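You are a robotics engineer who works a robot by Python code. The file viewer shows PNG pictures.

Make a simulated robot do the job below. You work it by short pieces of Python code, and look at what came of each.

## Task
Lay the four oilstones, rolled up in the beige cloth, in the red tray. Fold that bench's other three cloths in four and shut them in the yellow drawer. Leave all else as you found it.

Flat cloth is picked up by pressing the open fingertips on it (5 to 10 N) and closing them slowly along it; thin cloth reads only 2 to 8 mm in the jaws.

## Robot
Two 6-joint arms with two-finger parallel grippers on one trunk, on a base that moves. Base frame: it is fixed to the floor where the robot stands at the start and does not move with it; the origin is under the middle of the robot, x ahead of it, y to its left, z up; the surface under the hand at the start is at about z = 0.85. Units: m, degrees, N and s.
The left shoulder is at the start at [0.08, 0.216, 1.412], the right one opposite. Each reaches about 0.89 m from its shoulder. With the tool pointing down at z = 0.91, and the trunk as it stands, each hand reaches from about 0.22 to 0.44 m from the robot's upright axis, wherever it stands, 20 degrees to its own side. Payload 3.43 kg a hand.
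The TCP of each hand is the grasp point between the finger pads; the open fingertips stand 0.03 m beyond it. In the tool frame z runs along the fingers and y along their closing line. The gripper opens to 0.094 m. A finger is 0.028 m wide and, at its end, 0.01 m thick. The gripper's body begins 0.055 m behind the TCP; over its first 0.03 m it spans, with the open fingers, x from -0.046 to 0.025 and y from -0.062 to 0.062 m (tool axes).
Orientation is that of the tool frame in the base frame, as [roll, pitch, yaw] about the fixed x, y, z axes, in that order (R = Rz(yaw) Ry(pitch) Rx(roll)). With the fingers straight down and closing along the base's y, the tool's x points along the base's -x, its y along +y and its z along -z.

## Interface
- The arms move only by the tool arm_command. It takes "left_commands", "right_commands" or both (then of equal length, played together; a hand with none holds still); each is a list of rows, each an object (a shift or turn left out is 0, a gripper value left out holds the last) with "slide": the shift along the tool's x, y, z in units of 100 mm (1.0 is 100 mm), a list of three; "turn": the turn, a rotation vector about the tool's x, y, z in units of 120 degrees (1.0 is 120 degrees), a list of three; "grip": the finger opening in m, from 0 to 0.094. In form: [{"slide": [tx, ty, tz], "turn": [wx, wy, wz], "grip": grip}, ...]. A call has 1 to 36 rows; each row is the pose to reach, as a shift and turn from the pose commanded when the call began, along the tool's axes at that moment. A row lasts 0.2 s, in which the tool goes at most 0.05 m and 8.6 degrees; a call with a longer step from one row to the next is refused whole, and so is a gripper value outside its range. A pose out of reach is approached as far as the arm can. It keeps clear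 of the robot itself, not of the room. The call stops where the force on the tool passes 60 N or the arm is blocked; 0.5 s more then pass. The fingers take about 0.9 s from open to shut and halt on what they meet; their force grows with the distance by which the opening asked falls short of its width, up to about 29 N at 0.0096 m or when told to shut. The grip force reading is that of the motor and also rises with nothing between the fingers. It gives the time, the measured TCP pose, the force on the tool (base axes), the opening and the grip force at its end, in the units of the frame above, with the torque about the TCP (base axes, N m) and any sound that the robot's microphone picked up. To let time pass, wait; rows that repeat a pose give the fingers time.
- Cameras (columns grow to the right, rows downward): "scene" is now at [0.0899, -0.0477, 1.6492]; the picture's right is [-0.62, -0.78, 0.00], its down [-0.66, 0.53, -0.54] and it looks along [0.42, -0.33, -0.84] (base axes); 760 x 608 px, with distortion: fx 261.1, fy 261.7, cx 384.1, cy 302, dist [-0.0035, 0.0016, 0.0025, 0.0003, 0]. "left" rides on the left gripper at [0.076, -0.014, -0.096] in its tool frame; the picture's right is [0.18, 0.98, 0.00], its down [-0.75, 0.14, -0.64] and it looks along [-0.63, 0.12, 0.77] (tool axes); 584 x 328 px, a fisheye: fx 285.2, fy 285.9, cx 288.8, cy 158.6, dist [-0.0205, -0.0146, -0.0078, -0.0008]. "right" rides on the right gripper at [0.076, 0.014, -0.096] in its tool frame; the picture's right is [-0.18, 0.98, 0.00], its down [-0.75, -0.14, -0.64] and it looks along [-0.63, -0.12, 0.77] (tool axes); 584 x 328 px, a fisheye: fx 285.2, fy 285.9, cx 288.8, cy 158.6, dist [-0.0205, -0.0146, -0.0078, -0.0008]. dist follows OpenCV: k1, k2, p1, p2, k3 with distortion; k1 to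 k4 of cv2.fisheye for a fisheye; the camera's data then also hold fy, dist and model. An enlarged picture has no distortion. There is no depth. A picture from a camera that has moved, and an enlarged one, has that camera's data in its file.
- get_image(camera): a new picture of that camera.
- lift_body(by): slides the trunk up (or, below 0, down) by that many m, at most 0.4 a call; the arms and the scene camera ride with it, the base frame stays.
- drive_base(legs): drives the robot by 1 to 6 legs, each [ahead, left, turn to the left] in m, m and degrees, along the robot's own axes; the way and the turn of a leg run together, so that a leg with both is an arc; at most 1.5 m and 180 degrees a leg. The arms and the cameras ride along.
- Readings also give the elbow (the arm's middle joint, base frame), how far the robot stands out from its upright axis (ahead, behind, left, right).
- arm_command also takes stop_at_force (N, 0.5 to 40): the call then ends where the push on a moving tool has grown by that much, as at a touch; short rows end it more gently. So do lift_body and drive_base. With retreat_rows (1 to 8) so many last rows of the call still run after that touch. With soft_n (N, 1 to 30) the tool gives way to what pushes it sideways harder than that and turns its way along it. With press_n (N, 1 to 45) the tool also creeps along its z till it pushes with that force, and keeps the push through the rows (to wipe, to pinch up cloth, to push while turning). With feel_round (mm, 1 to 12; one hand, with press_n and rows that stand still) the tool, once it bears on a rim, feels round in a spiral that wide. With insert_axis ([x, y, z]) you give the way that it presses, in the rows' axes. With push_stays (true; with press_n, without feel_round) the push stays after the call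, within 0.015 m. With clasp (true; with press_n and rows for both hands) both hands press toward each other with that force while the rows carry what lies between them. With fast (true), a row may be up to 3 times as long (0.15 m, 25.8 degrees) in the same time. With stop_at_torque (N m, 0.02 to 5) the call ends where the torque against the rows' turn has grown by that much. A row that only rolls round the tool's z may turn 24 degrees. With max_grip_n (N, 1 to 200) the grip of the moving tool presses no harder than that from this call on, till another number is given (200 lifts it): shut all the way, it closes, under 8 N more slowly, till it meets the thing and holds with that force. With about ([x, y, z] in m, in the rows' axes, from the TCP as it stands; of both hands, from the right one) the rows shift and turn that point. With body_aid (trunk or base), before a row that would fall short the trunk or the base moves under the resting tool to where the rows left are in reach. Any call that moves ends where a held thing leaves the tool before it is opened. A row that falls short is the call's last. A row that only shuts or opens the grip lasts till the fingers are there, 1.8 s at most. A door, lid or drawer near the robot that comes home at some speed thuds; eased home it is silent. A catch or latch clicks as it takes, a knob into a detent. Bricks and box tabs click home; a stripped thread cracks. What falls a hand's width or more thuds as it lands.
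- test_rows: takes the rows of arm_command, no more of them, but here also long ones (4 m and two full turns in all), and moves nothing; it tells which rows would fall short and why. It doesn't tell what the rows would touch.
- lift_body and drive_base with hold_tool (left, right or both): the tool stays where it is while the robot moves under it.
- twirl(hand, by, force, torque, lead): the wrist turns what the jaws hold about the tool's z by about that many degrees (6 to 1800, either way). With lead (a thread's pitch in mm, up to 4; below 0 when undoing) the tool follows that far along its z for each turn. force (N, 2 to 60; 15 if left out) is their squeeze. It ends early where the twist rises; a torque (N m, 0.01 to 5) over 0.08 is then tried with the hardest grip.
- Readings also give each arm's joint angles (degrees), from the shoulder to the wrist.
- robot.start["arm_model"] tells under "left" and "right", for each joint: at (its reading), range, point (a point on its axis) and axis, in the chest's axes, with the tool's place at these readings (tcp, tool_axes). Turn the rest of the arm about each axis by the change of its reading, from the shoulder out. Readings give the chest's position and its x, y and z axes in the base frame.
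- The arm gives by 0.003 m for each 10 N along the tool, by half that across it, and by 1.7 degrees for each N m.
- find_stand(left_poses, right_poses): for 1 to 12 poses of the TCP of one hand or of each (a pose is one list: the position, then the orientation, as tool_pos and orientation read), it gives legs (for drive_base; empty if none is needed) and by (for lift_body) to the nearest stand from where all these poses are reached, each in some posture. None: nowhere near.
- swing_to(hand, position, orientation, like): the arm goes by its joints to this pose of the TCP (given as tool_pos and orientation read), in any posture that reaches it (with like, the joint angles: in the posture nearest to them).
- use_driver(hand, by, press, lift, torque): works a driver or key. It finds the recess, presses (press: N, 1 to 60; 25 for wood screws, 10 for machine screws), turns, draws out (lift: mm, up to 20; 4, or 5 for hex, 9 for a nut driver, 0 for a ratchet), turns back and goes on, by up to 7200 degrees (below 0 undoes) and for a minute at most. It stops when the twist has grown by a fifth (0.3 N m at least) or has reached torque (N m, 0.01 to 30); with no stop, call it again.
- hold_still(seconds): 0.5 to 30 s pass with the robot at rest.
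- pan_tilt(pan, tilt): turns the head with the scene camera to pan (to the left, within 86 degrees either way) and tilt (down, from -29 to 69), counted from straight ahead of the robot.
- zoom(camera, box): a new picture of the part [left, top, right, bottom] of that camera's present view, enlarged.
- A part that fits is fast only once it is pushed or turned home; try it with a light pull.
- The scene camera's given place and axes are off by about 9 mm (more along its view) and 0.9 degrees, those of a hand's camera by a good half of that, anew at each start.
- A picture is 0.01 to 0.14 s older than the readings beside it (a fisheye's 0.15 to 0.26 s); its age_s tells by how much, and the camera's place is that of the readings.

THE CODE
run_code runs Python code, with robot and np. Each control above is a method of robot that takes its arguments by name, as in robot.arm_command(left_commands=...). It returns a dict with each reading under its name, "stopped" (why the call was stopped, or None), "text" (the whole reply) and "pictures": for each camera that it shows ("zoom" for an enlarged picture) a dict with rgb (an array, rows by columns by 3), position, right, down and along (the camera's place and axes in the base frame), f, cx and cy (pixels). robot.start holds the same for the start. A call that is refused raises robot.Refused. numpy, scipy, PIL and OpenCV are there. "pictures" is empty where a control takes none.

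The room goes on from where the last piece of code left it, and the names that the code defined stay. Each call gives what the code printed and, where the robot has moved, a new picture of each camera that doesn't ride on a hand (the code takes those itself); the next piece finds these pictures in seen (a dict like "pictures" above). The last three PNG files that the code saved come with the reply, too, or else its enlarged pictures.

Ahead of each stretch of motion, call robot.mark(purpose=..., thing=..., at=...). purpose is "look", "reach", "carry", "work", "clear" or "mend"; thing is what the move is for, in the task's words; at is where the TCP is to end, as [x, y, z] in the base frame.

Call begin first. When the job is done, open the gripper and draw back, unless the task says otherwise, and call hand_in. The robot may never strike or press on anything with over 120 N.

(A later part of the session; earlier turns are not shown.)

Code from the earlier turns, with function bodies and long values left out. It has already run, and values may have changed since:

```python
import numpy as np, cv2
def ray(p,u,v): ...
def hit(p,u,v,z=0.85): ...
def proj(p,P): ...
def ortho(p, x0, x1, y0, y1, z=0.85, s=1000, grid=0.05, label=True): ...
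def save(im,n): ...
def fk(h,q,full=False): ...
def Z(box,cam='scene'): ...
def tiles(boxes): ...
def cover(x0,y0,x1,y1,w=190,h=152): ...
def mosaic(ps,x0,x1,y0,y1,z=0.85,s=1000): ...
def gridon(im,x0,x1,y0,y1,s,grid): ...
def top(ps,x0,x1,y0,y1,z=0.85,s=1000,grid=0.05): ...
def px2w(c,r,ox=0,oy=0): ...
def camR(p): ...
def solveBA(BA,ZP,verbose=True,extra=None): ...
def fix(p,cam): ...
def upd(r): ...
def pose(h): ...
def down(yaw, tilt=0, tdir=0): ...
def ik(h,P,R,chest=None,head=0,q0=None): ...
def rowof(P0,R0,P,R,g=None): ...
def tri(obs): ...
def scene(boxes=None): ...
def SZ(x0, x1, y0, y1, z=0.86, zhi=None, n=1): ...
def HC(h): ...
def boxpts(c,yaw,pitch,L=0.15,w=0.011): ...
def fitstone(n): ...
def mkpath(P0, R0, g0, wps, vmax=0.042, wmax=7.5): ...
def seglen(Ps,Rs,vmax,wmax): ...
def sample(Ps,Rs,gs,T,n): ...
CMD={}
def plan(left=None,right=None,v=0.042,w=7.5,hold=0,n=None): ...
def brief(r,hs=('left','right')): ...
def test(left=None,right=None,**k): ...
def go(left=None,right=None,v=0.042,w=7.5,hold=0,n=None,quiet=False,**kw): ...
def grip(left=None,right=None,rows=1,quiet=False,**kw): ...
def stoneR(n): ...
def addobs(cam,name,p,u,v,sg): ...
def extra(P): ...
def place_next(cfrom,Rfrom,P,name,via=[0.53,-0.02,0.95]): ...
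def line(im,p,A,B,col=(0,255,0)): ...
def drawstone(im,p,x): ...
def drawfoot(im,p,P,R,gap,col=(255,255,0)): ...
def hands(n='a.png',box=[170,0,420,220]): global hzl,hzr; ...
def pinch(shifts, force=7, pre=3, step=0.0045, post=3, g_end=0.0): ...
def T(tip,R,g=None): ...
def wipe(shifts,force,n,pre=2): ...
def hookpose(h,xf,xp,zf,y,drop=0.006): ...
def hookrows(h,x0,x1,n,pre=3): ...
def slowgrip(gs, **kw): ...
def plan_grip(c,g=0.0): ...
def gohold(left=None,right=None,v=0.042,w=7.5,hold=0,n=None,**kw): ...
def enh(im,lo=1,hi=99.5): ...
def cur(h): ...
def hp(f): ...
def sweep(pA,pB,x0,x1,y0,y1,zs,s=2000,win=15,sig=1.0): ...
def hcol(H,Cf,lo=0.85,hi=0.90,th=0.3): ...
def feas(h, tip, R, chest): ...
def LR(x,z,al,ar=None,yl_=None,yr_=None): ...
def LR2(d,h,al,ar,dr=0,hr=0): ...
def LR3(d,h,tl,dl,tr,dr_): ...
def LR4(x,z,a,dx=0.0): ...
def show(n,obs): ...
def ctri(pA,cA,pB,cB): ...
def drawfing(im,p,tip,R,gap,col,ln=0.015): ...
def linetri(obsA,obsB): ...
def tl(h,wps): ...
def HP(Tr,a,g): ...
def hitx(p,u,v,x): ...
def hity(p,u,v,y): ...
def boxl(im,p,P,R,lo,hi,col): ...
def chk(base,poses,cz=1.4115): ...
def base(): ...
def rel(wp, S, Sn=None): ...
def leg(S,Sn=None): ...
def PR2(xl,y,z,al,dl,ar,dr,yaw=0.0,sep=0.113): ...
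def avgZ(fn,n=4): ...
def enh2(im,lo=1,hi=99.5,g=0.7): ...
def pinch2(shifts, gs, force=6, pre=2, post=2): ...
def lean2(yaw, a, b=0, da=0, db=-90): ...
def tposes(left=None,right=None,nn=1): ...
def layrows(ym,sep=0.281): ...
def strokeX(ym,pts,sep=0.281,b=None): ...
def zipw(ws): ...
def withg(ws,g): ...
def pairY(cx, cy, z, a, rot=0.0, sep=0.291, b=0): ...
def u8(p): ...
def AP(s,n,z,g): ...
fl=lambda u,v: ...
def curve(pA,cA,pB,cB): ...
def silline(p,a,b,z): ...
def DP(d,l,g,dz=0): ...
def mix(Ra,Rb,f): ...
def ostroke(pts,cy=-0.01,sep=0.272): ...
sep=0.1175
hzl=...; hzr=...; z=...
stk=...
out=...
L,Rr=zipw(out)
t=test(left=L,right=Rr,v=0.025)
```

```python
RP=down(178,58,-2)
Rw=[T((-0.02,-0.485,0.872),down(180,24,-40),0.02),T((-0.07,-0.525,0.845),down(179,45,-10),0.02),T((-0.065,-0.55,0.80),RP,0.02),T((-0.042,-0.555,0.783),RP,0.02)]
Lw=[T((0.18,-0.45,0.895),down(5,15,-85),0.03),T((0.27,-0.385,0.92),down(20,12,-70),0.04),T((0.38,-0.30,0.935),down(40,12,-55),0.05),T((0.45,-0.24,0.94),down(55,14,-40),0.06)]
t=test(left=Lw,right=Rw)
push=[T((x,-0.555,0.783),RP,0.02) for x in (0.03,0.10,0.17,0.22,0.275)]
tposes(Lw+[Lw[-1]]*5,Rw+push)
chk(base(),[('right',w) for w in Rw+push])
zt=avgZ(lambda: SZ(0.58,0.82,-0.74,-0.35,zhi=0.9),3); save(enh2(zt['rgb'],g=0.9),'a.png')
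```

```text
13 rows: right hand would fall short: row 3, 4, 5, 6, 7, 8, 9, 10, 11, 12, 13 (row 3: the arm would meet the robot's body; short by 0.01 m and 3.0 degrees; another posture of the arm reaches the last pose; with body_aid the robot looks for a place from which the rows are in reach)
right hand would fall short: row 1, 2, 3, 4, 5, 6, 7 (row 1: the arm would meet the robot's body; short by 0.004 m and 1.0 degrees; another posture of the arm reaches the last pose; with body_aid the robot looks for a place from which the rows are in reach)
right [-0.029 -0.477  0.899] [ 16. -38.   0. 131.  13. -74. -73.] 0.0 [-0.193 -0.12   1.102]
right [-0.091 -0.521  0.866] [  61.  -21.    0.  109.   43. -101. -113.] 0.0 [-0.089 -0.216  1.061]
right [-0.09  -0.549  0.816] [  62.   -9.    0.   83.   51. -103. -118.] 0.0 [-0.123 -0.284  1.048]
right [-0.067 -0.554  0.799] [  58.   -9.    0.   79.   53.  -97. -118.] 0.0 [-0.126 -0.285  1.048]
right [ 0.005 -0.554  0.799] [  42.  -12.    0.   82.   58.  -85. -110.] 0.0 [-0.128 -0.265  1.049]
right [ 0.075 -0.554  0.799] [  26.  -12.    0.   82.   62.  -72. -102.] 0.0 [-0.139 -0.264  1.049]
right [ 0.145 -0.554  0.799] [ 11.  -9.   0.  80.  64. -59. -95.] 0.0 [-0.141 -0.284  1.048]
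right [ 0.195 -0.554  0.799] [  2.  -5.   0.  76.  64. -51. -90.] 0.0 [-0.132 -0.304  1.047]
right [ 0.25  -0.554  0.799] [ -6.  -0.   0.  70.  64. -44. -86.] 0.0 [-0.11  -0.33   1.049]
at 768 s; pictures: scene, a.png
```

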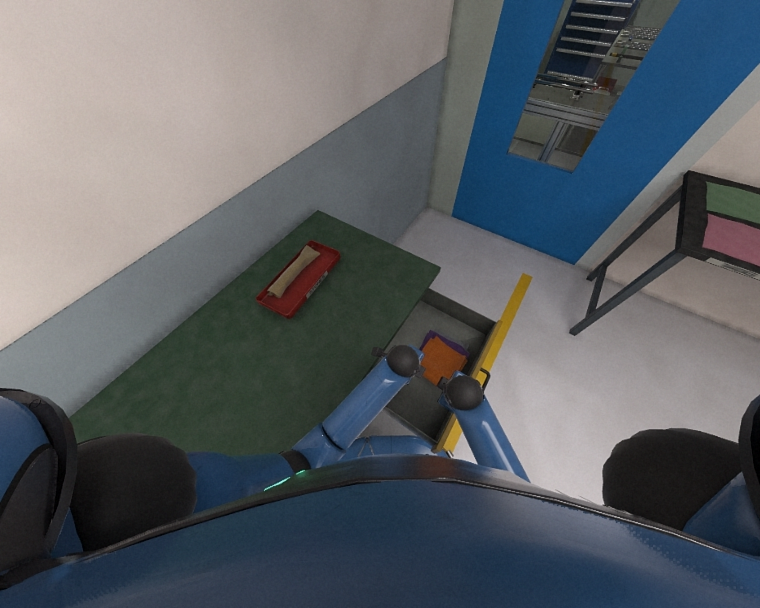

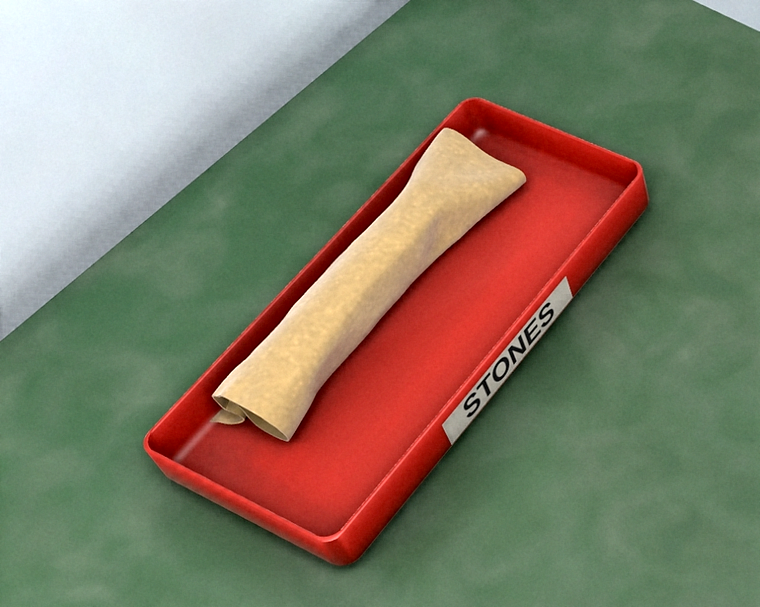

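```python
for yp,a,d in ((-0.60,48,0),(-0.62,48,0),(-0.62,50,10),(-0.60,48,15)):
    RP=down(180+d,a,d)
    Rw=[T((0.02,-0.53,0.865),down(180,16,-55),0.02),T((-0.03,yp+0.01,0.865),down(180+d,26,d-15),0.02),T((-0.066,yp,0.83),down(180+d,42,d),0.02),T((-0.058,yp,0.797),RP,0.02),T((-0.043,yp,0.783),RP,0.02)]
    push=[T((x,yp,0.783),RP,0.02) for x in (0.03,0.10,0.17,0.22,0.275)]
    print(yp,a,d); tposes(None,Rw+push)
```

```text
-0.6 48 0
every row is in reach
-0.62 48 0
every row is in reach
-0.62 50 10
every row is in reach
-0.6 48 15
every row is in reach
at 768 s; pictures: scene
```

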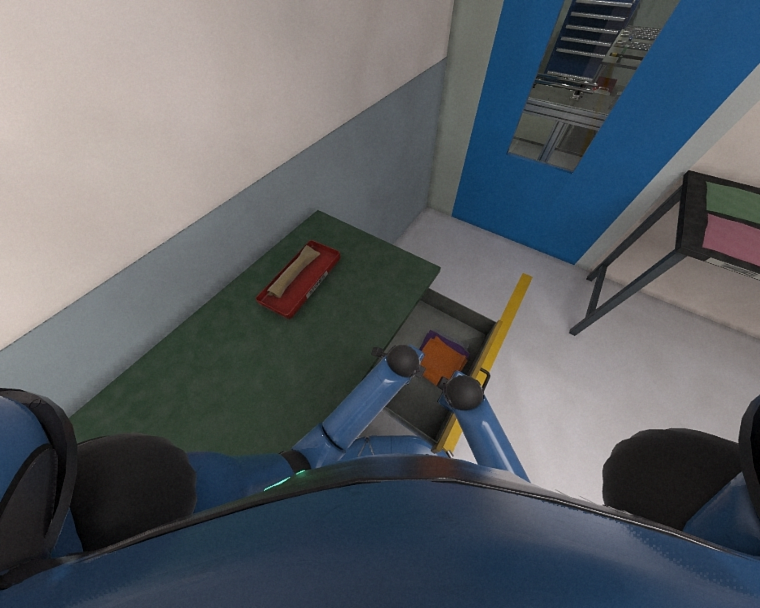

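```python
yp=-0.60; RP=down(180,50,0)
Rw=[T((0.02,-0.53,0.868),down(180,16,-55),0.022),T((-0.03,yp+0.01,0.868),down(180,27,-15),0.02),T((-0.068,yp,0.832),down(180,43,0),0.02),T((-0.06,yp,0.797),RP,0.02),T((-0.045,yp,0.783),RP,0.02)]
Lw=[T((0.18,-0.445,0.897),down(5,15,-85),0.03),T((0.26,-0.39,0.92),down(15,12,-72),0.04),T((0.34,-0.33,0.932),down(28,12,-60),0.05),T((0.39,-0.29,0.937),down(36,13,-52),0.055),T((0.42,-0.27,0.94),down(40,14,-48),0.06)]
t=test(left=Lw,right=Rw)
if 'short' not in t['text']:
    robot.mark(purpose='reach',thing='yellow drawer front',at=[-0.068,-0.60,0.802])
    r=go(left=Lw,right=Rw)
    hr=HC('right'); save(cv2.resize(hr['rgb'],None,fx=2,fy=2,interpolation=cv2.INTER_CUBIC),'a.png')
    zw=avgZ(lambda: SZ(-0.1,0.26,-0.80,-0.40,z=0.71,zhi=0.82),3); save(enh2(zw['rgb']),'b.png')
```

```text
10 rows: every row is in reach
t=770.5 stopped=None
 left [ 0.4158 -0.266   0.9698] [166.5  -0.7  40. ] F=[-0.2  1.6 -0.7] gap=0.0581 gf=0.0
 right [-0.0687 -0.5995  0.8012] [179.5  50.1 179.5] F=[-2.2  1.4  0. ] gap=0.0190 gf=0.1
 left joints allow a turn about the tool's z of: [80.0, -260.0]
 right joints allow a turn about the tool's z of: [280.0, -60.0]
at 770 s; pictures: scene, a.png, b.png
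```

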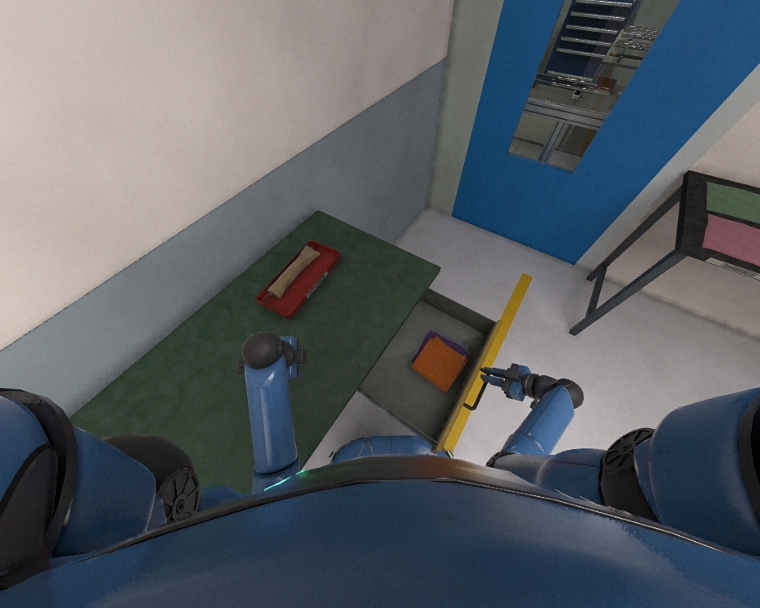

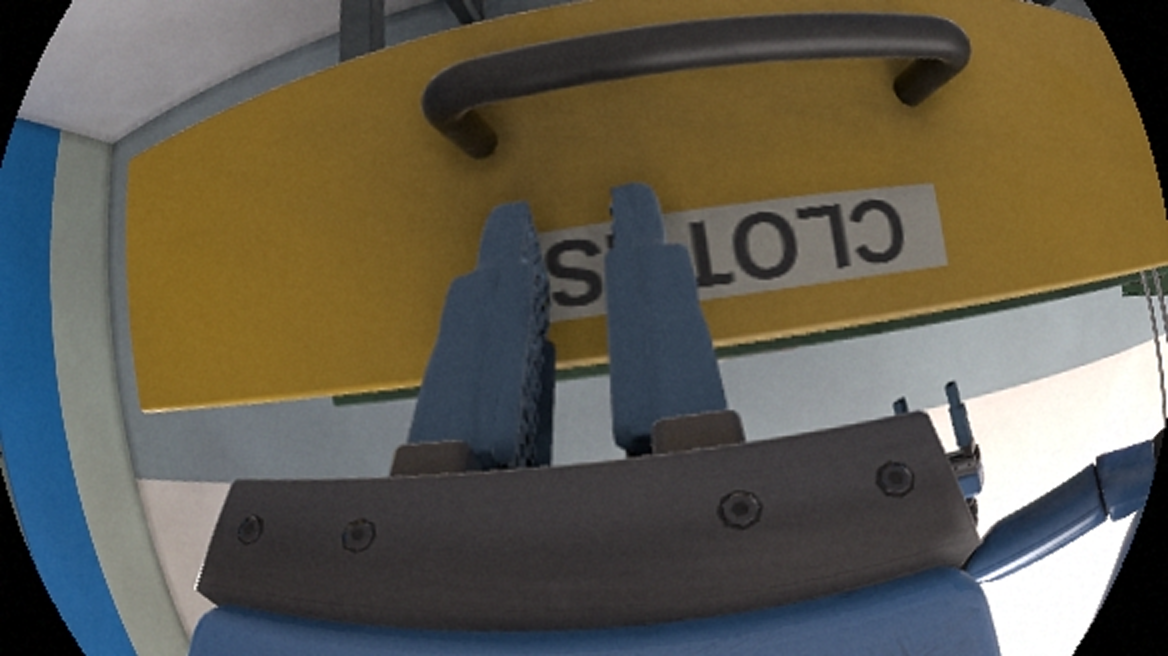

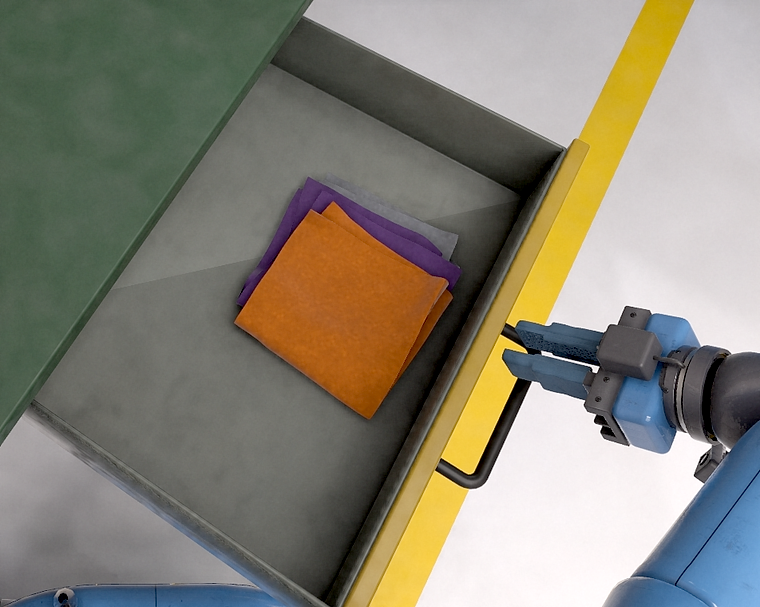

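```python
robot.mark(purpose='work',thing='yellow drawer, push shut',at=[0.237,-0.60,0.802])
P0,R0=cur('right'); tip0=P0+R0.apply([0,0,0.03])
xs=[-0.041,-0.036,-0.030,-0.022,-0.010,0.006,0.025,0.045,0.065,0.085,0.105,0.125,0.145,0.165,0.184,0.201,0.215,0.226,0.234,0.239,0.241]
rows=[rowof(P0,R0,*T((x,yp,0.783),RP)[:2],None) for x in xs]
t=robot.test_rows(right_commands=rows); print(t['text'][:200])
if 'short' not in t['text']:
    r=upd(robot.arm_command(right_commands=rows)); CMD.pop('right',None); brief(r,['right'])
    z=SZ(0.15,0.35,-0.82,-0.30,z=0.70,zhi=0.86); save(enh2(z['rgb']),'b.png')
```

```text
every row is in reach
t=774.9 stopped=None
 right [ 0.2174 -0.6     0.802 ] [-179.5   49.9 -179.7] F=[-3.8  1.6 -0.4] gap=0.0190 gf=0.2
 right joints allow a turn about the tool's z of: [250.0, -90.0]
at 775 s; pictures: scene, b.png
```

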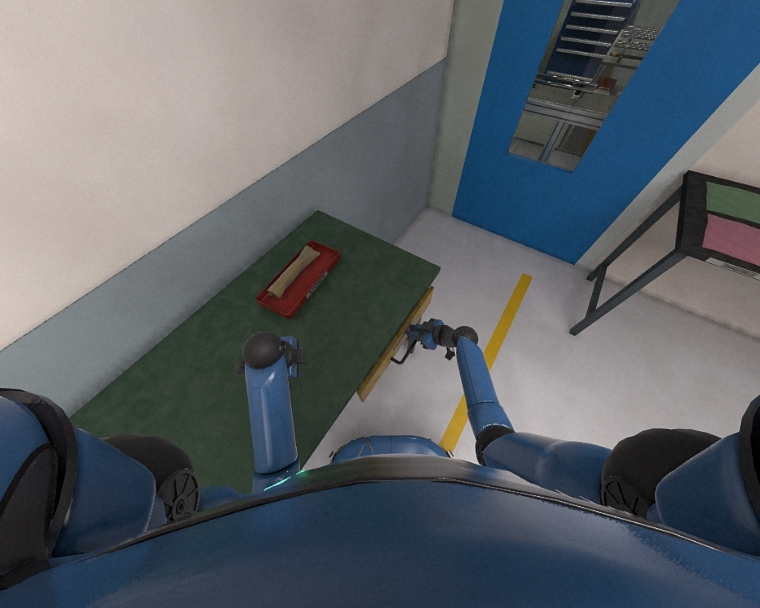

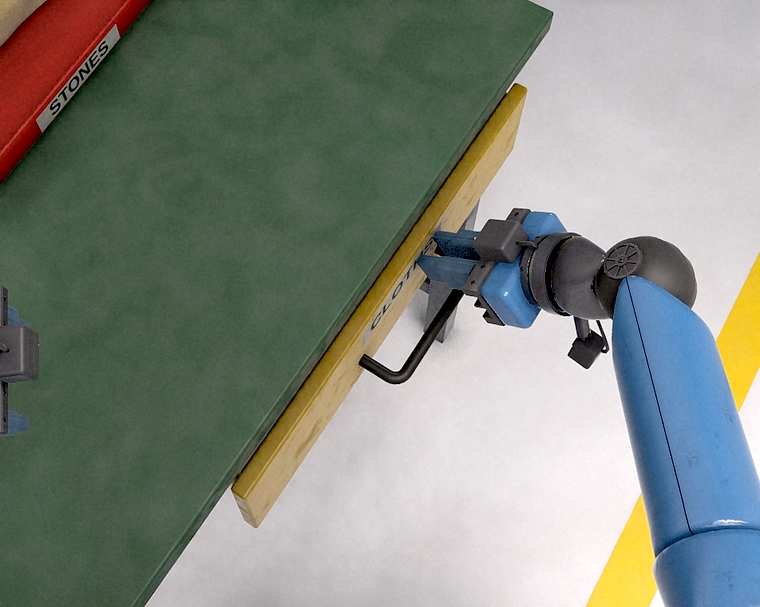

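```python
P0,R0=cur('right')
rows=[rowof(P0,R0,P0+[d,0,0],R0,None) for d in np.arange(0.003,0.0335,0.003)]
r=upd(robot.arm_command(right_commands=rows,stop_at_force=9)); CMD.pop('right',None); brief(r,['right'])
P,R=pose('right'); print(P+R.apply([0,0,0.03]))
z=SZ(0.15,0.35,-0.82,-0.30,z=0.70,zhi=0.86); save(enh2(z['rgb']),'b.png')
```

```text
t=777.5 stopped=stopped in row 10 (right hand): the force on the tool changed by as much as was asked; the commanded pose now lies on the row's line, as far along as the tool got
 right [ 0.2389 -0.6     0.8022] [-179.5   49.7 -179.6] F=[-7.4  0.2  0.3] gap=0.0190 gf=0.0
 right joints allow a turn about the tool's z of: [250.0, -90.0]
 heard: thud
 stopped in row 10 (right hand): the force on the tool changed by as much as was asked; the commanded pose now lies on the row's line, as far along as the tool got
[ 0.2618 -0.6001  0.7828]
at 777 s; pictures: scene, b.png
```

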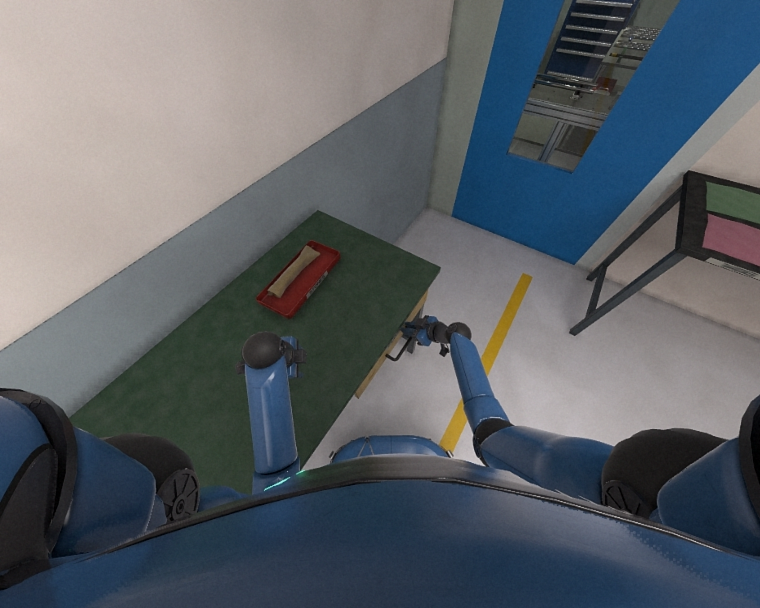

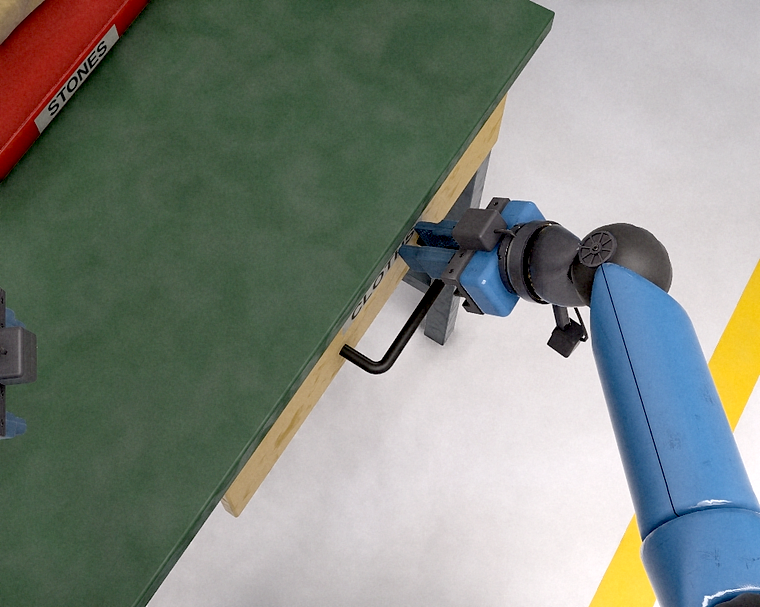

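```python
robot.mark(purpose='clear',thing='yellow drawer',at=[0.12,-0.59,0.92])
Rw=[T((0.235,yp,0.795),RP,0.025),T((0.17,-0.595,0.85),down(180,40,-5),0.05),T((0.135,-0.59,0.895),down(180,28,-15),0.07)]
t=test(right=Rw)
if 'short' not in t['text']: r=go(right=Rw)
z=avgZ(lambda: SZ(0.15,0.35,-0.82,-0.30,z=0.70,zhi=0.86),2); save(enh2(z['rgb']),'b.png')
im=u8(z)['rgb'].copy(); line(im,z,np.array([0.2286,-0.50,0.7413]),np.array([0.2286,-0.62,0.7413])); save(im,'a.png')
hr=HC('right'); im=hr['rgb'].copy(); line(im,hr,np.array([0.2286,-0.50,0.7413]),np.array([0.2286,-0.62,0.7413])); save(cv2.resize(im,None,fx=2,fy=2,interpolation=cv2.INTER_CUBIC),'c.png')
```

```text
6 rows: every row is in reach
t=779.1 stopped=None
 right [ 0.1217 -0.5865  0.9218] [-172.1   27.1 -178.4] F=[1.1 0.1 0.2] gap=0.0703 gf=0.1
 right joints allow a turn about the tool's z of: [220.0, -110.0]
at 779 s; pictures: scene, b.png, a.png, c.png
```

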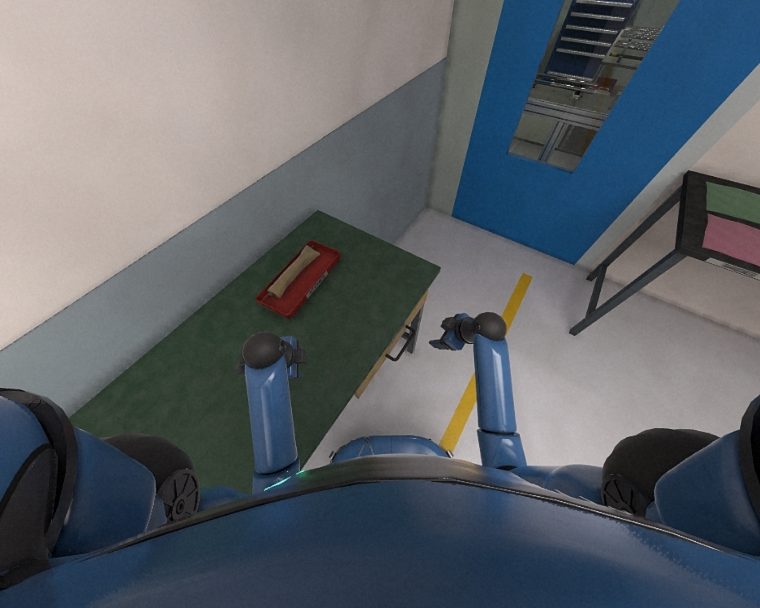

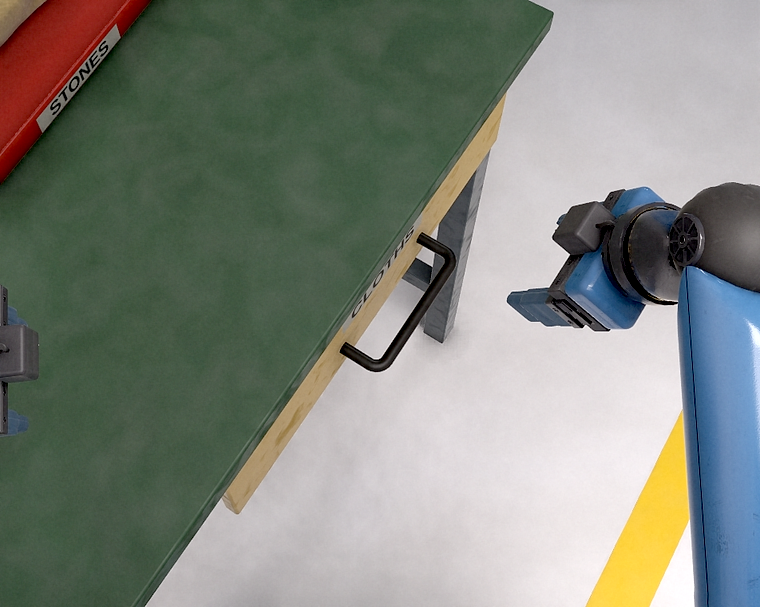

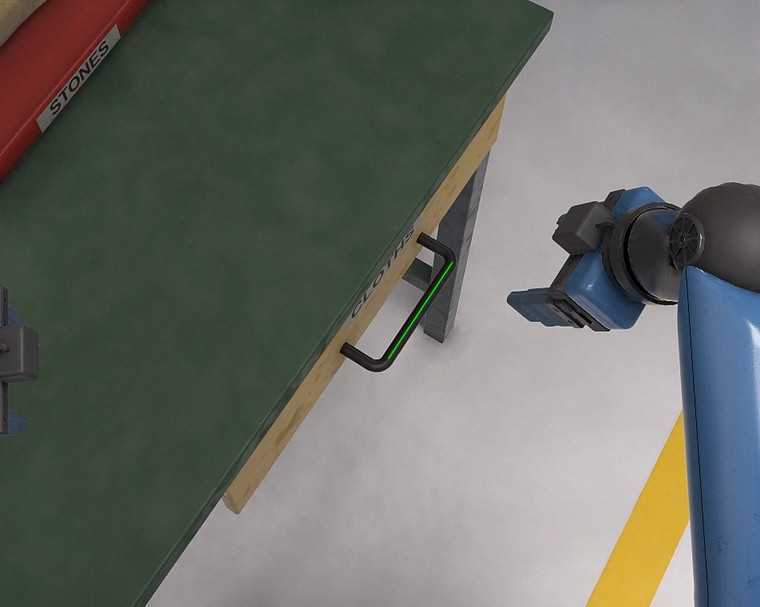

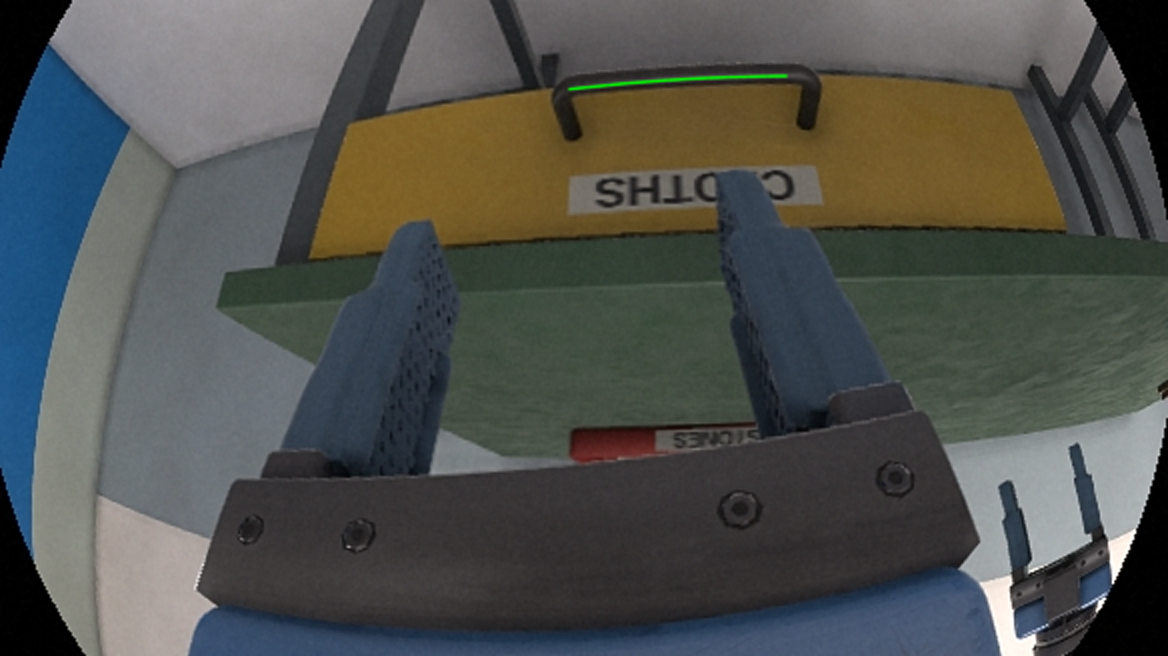

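Request:
hand_in()

```text
Handed in.
```

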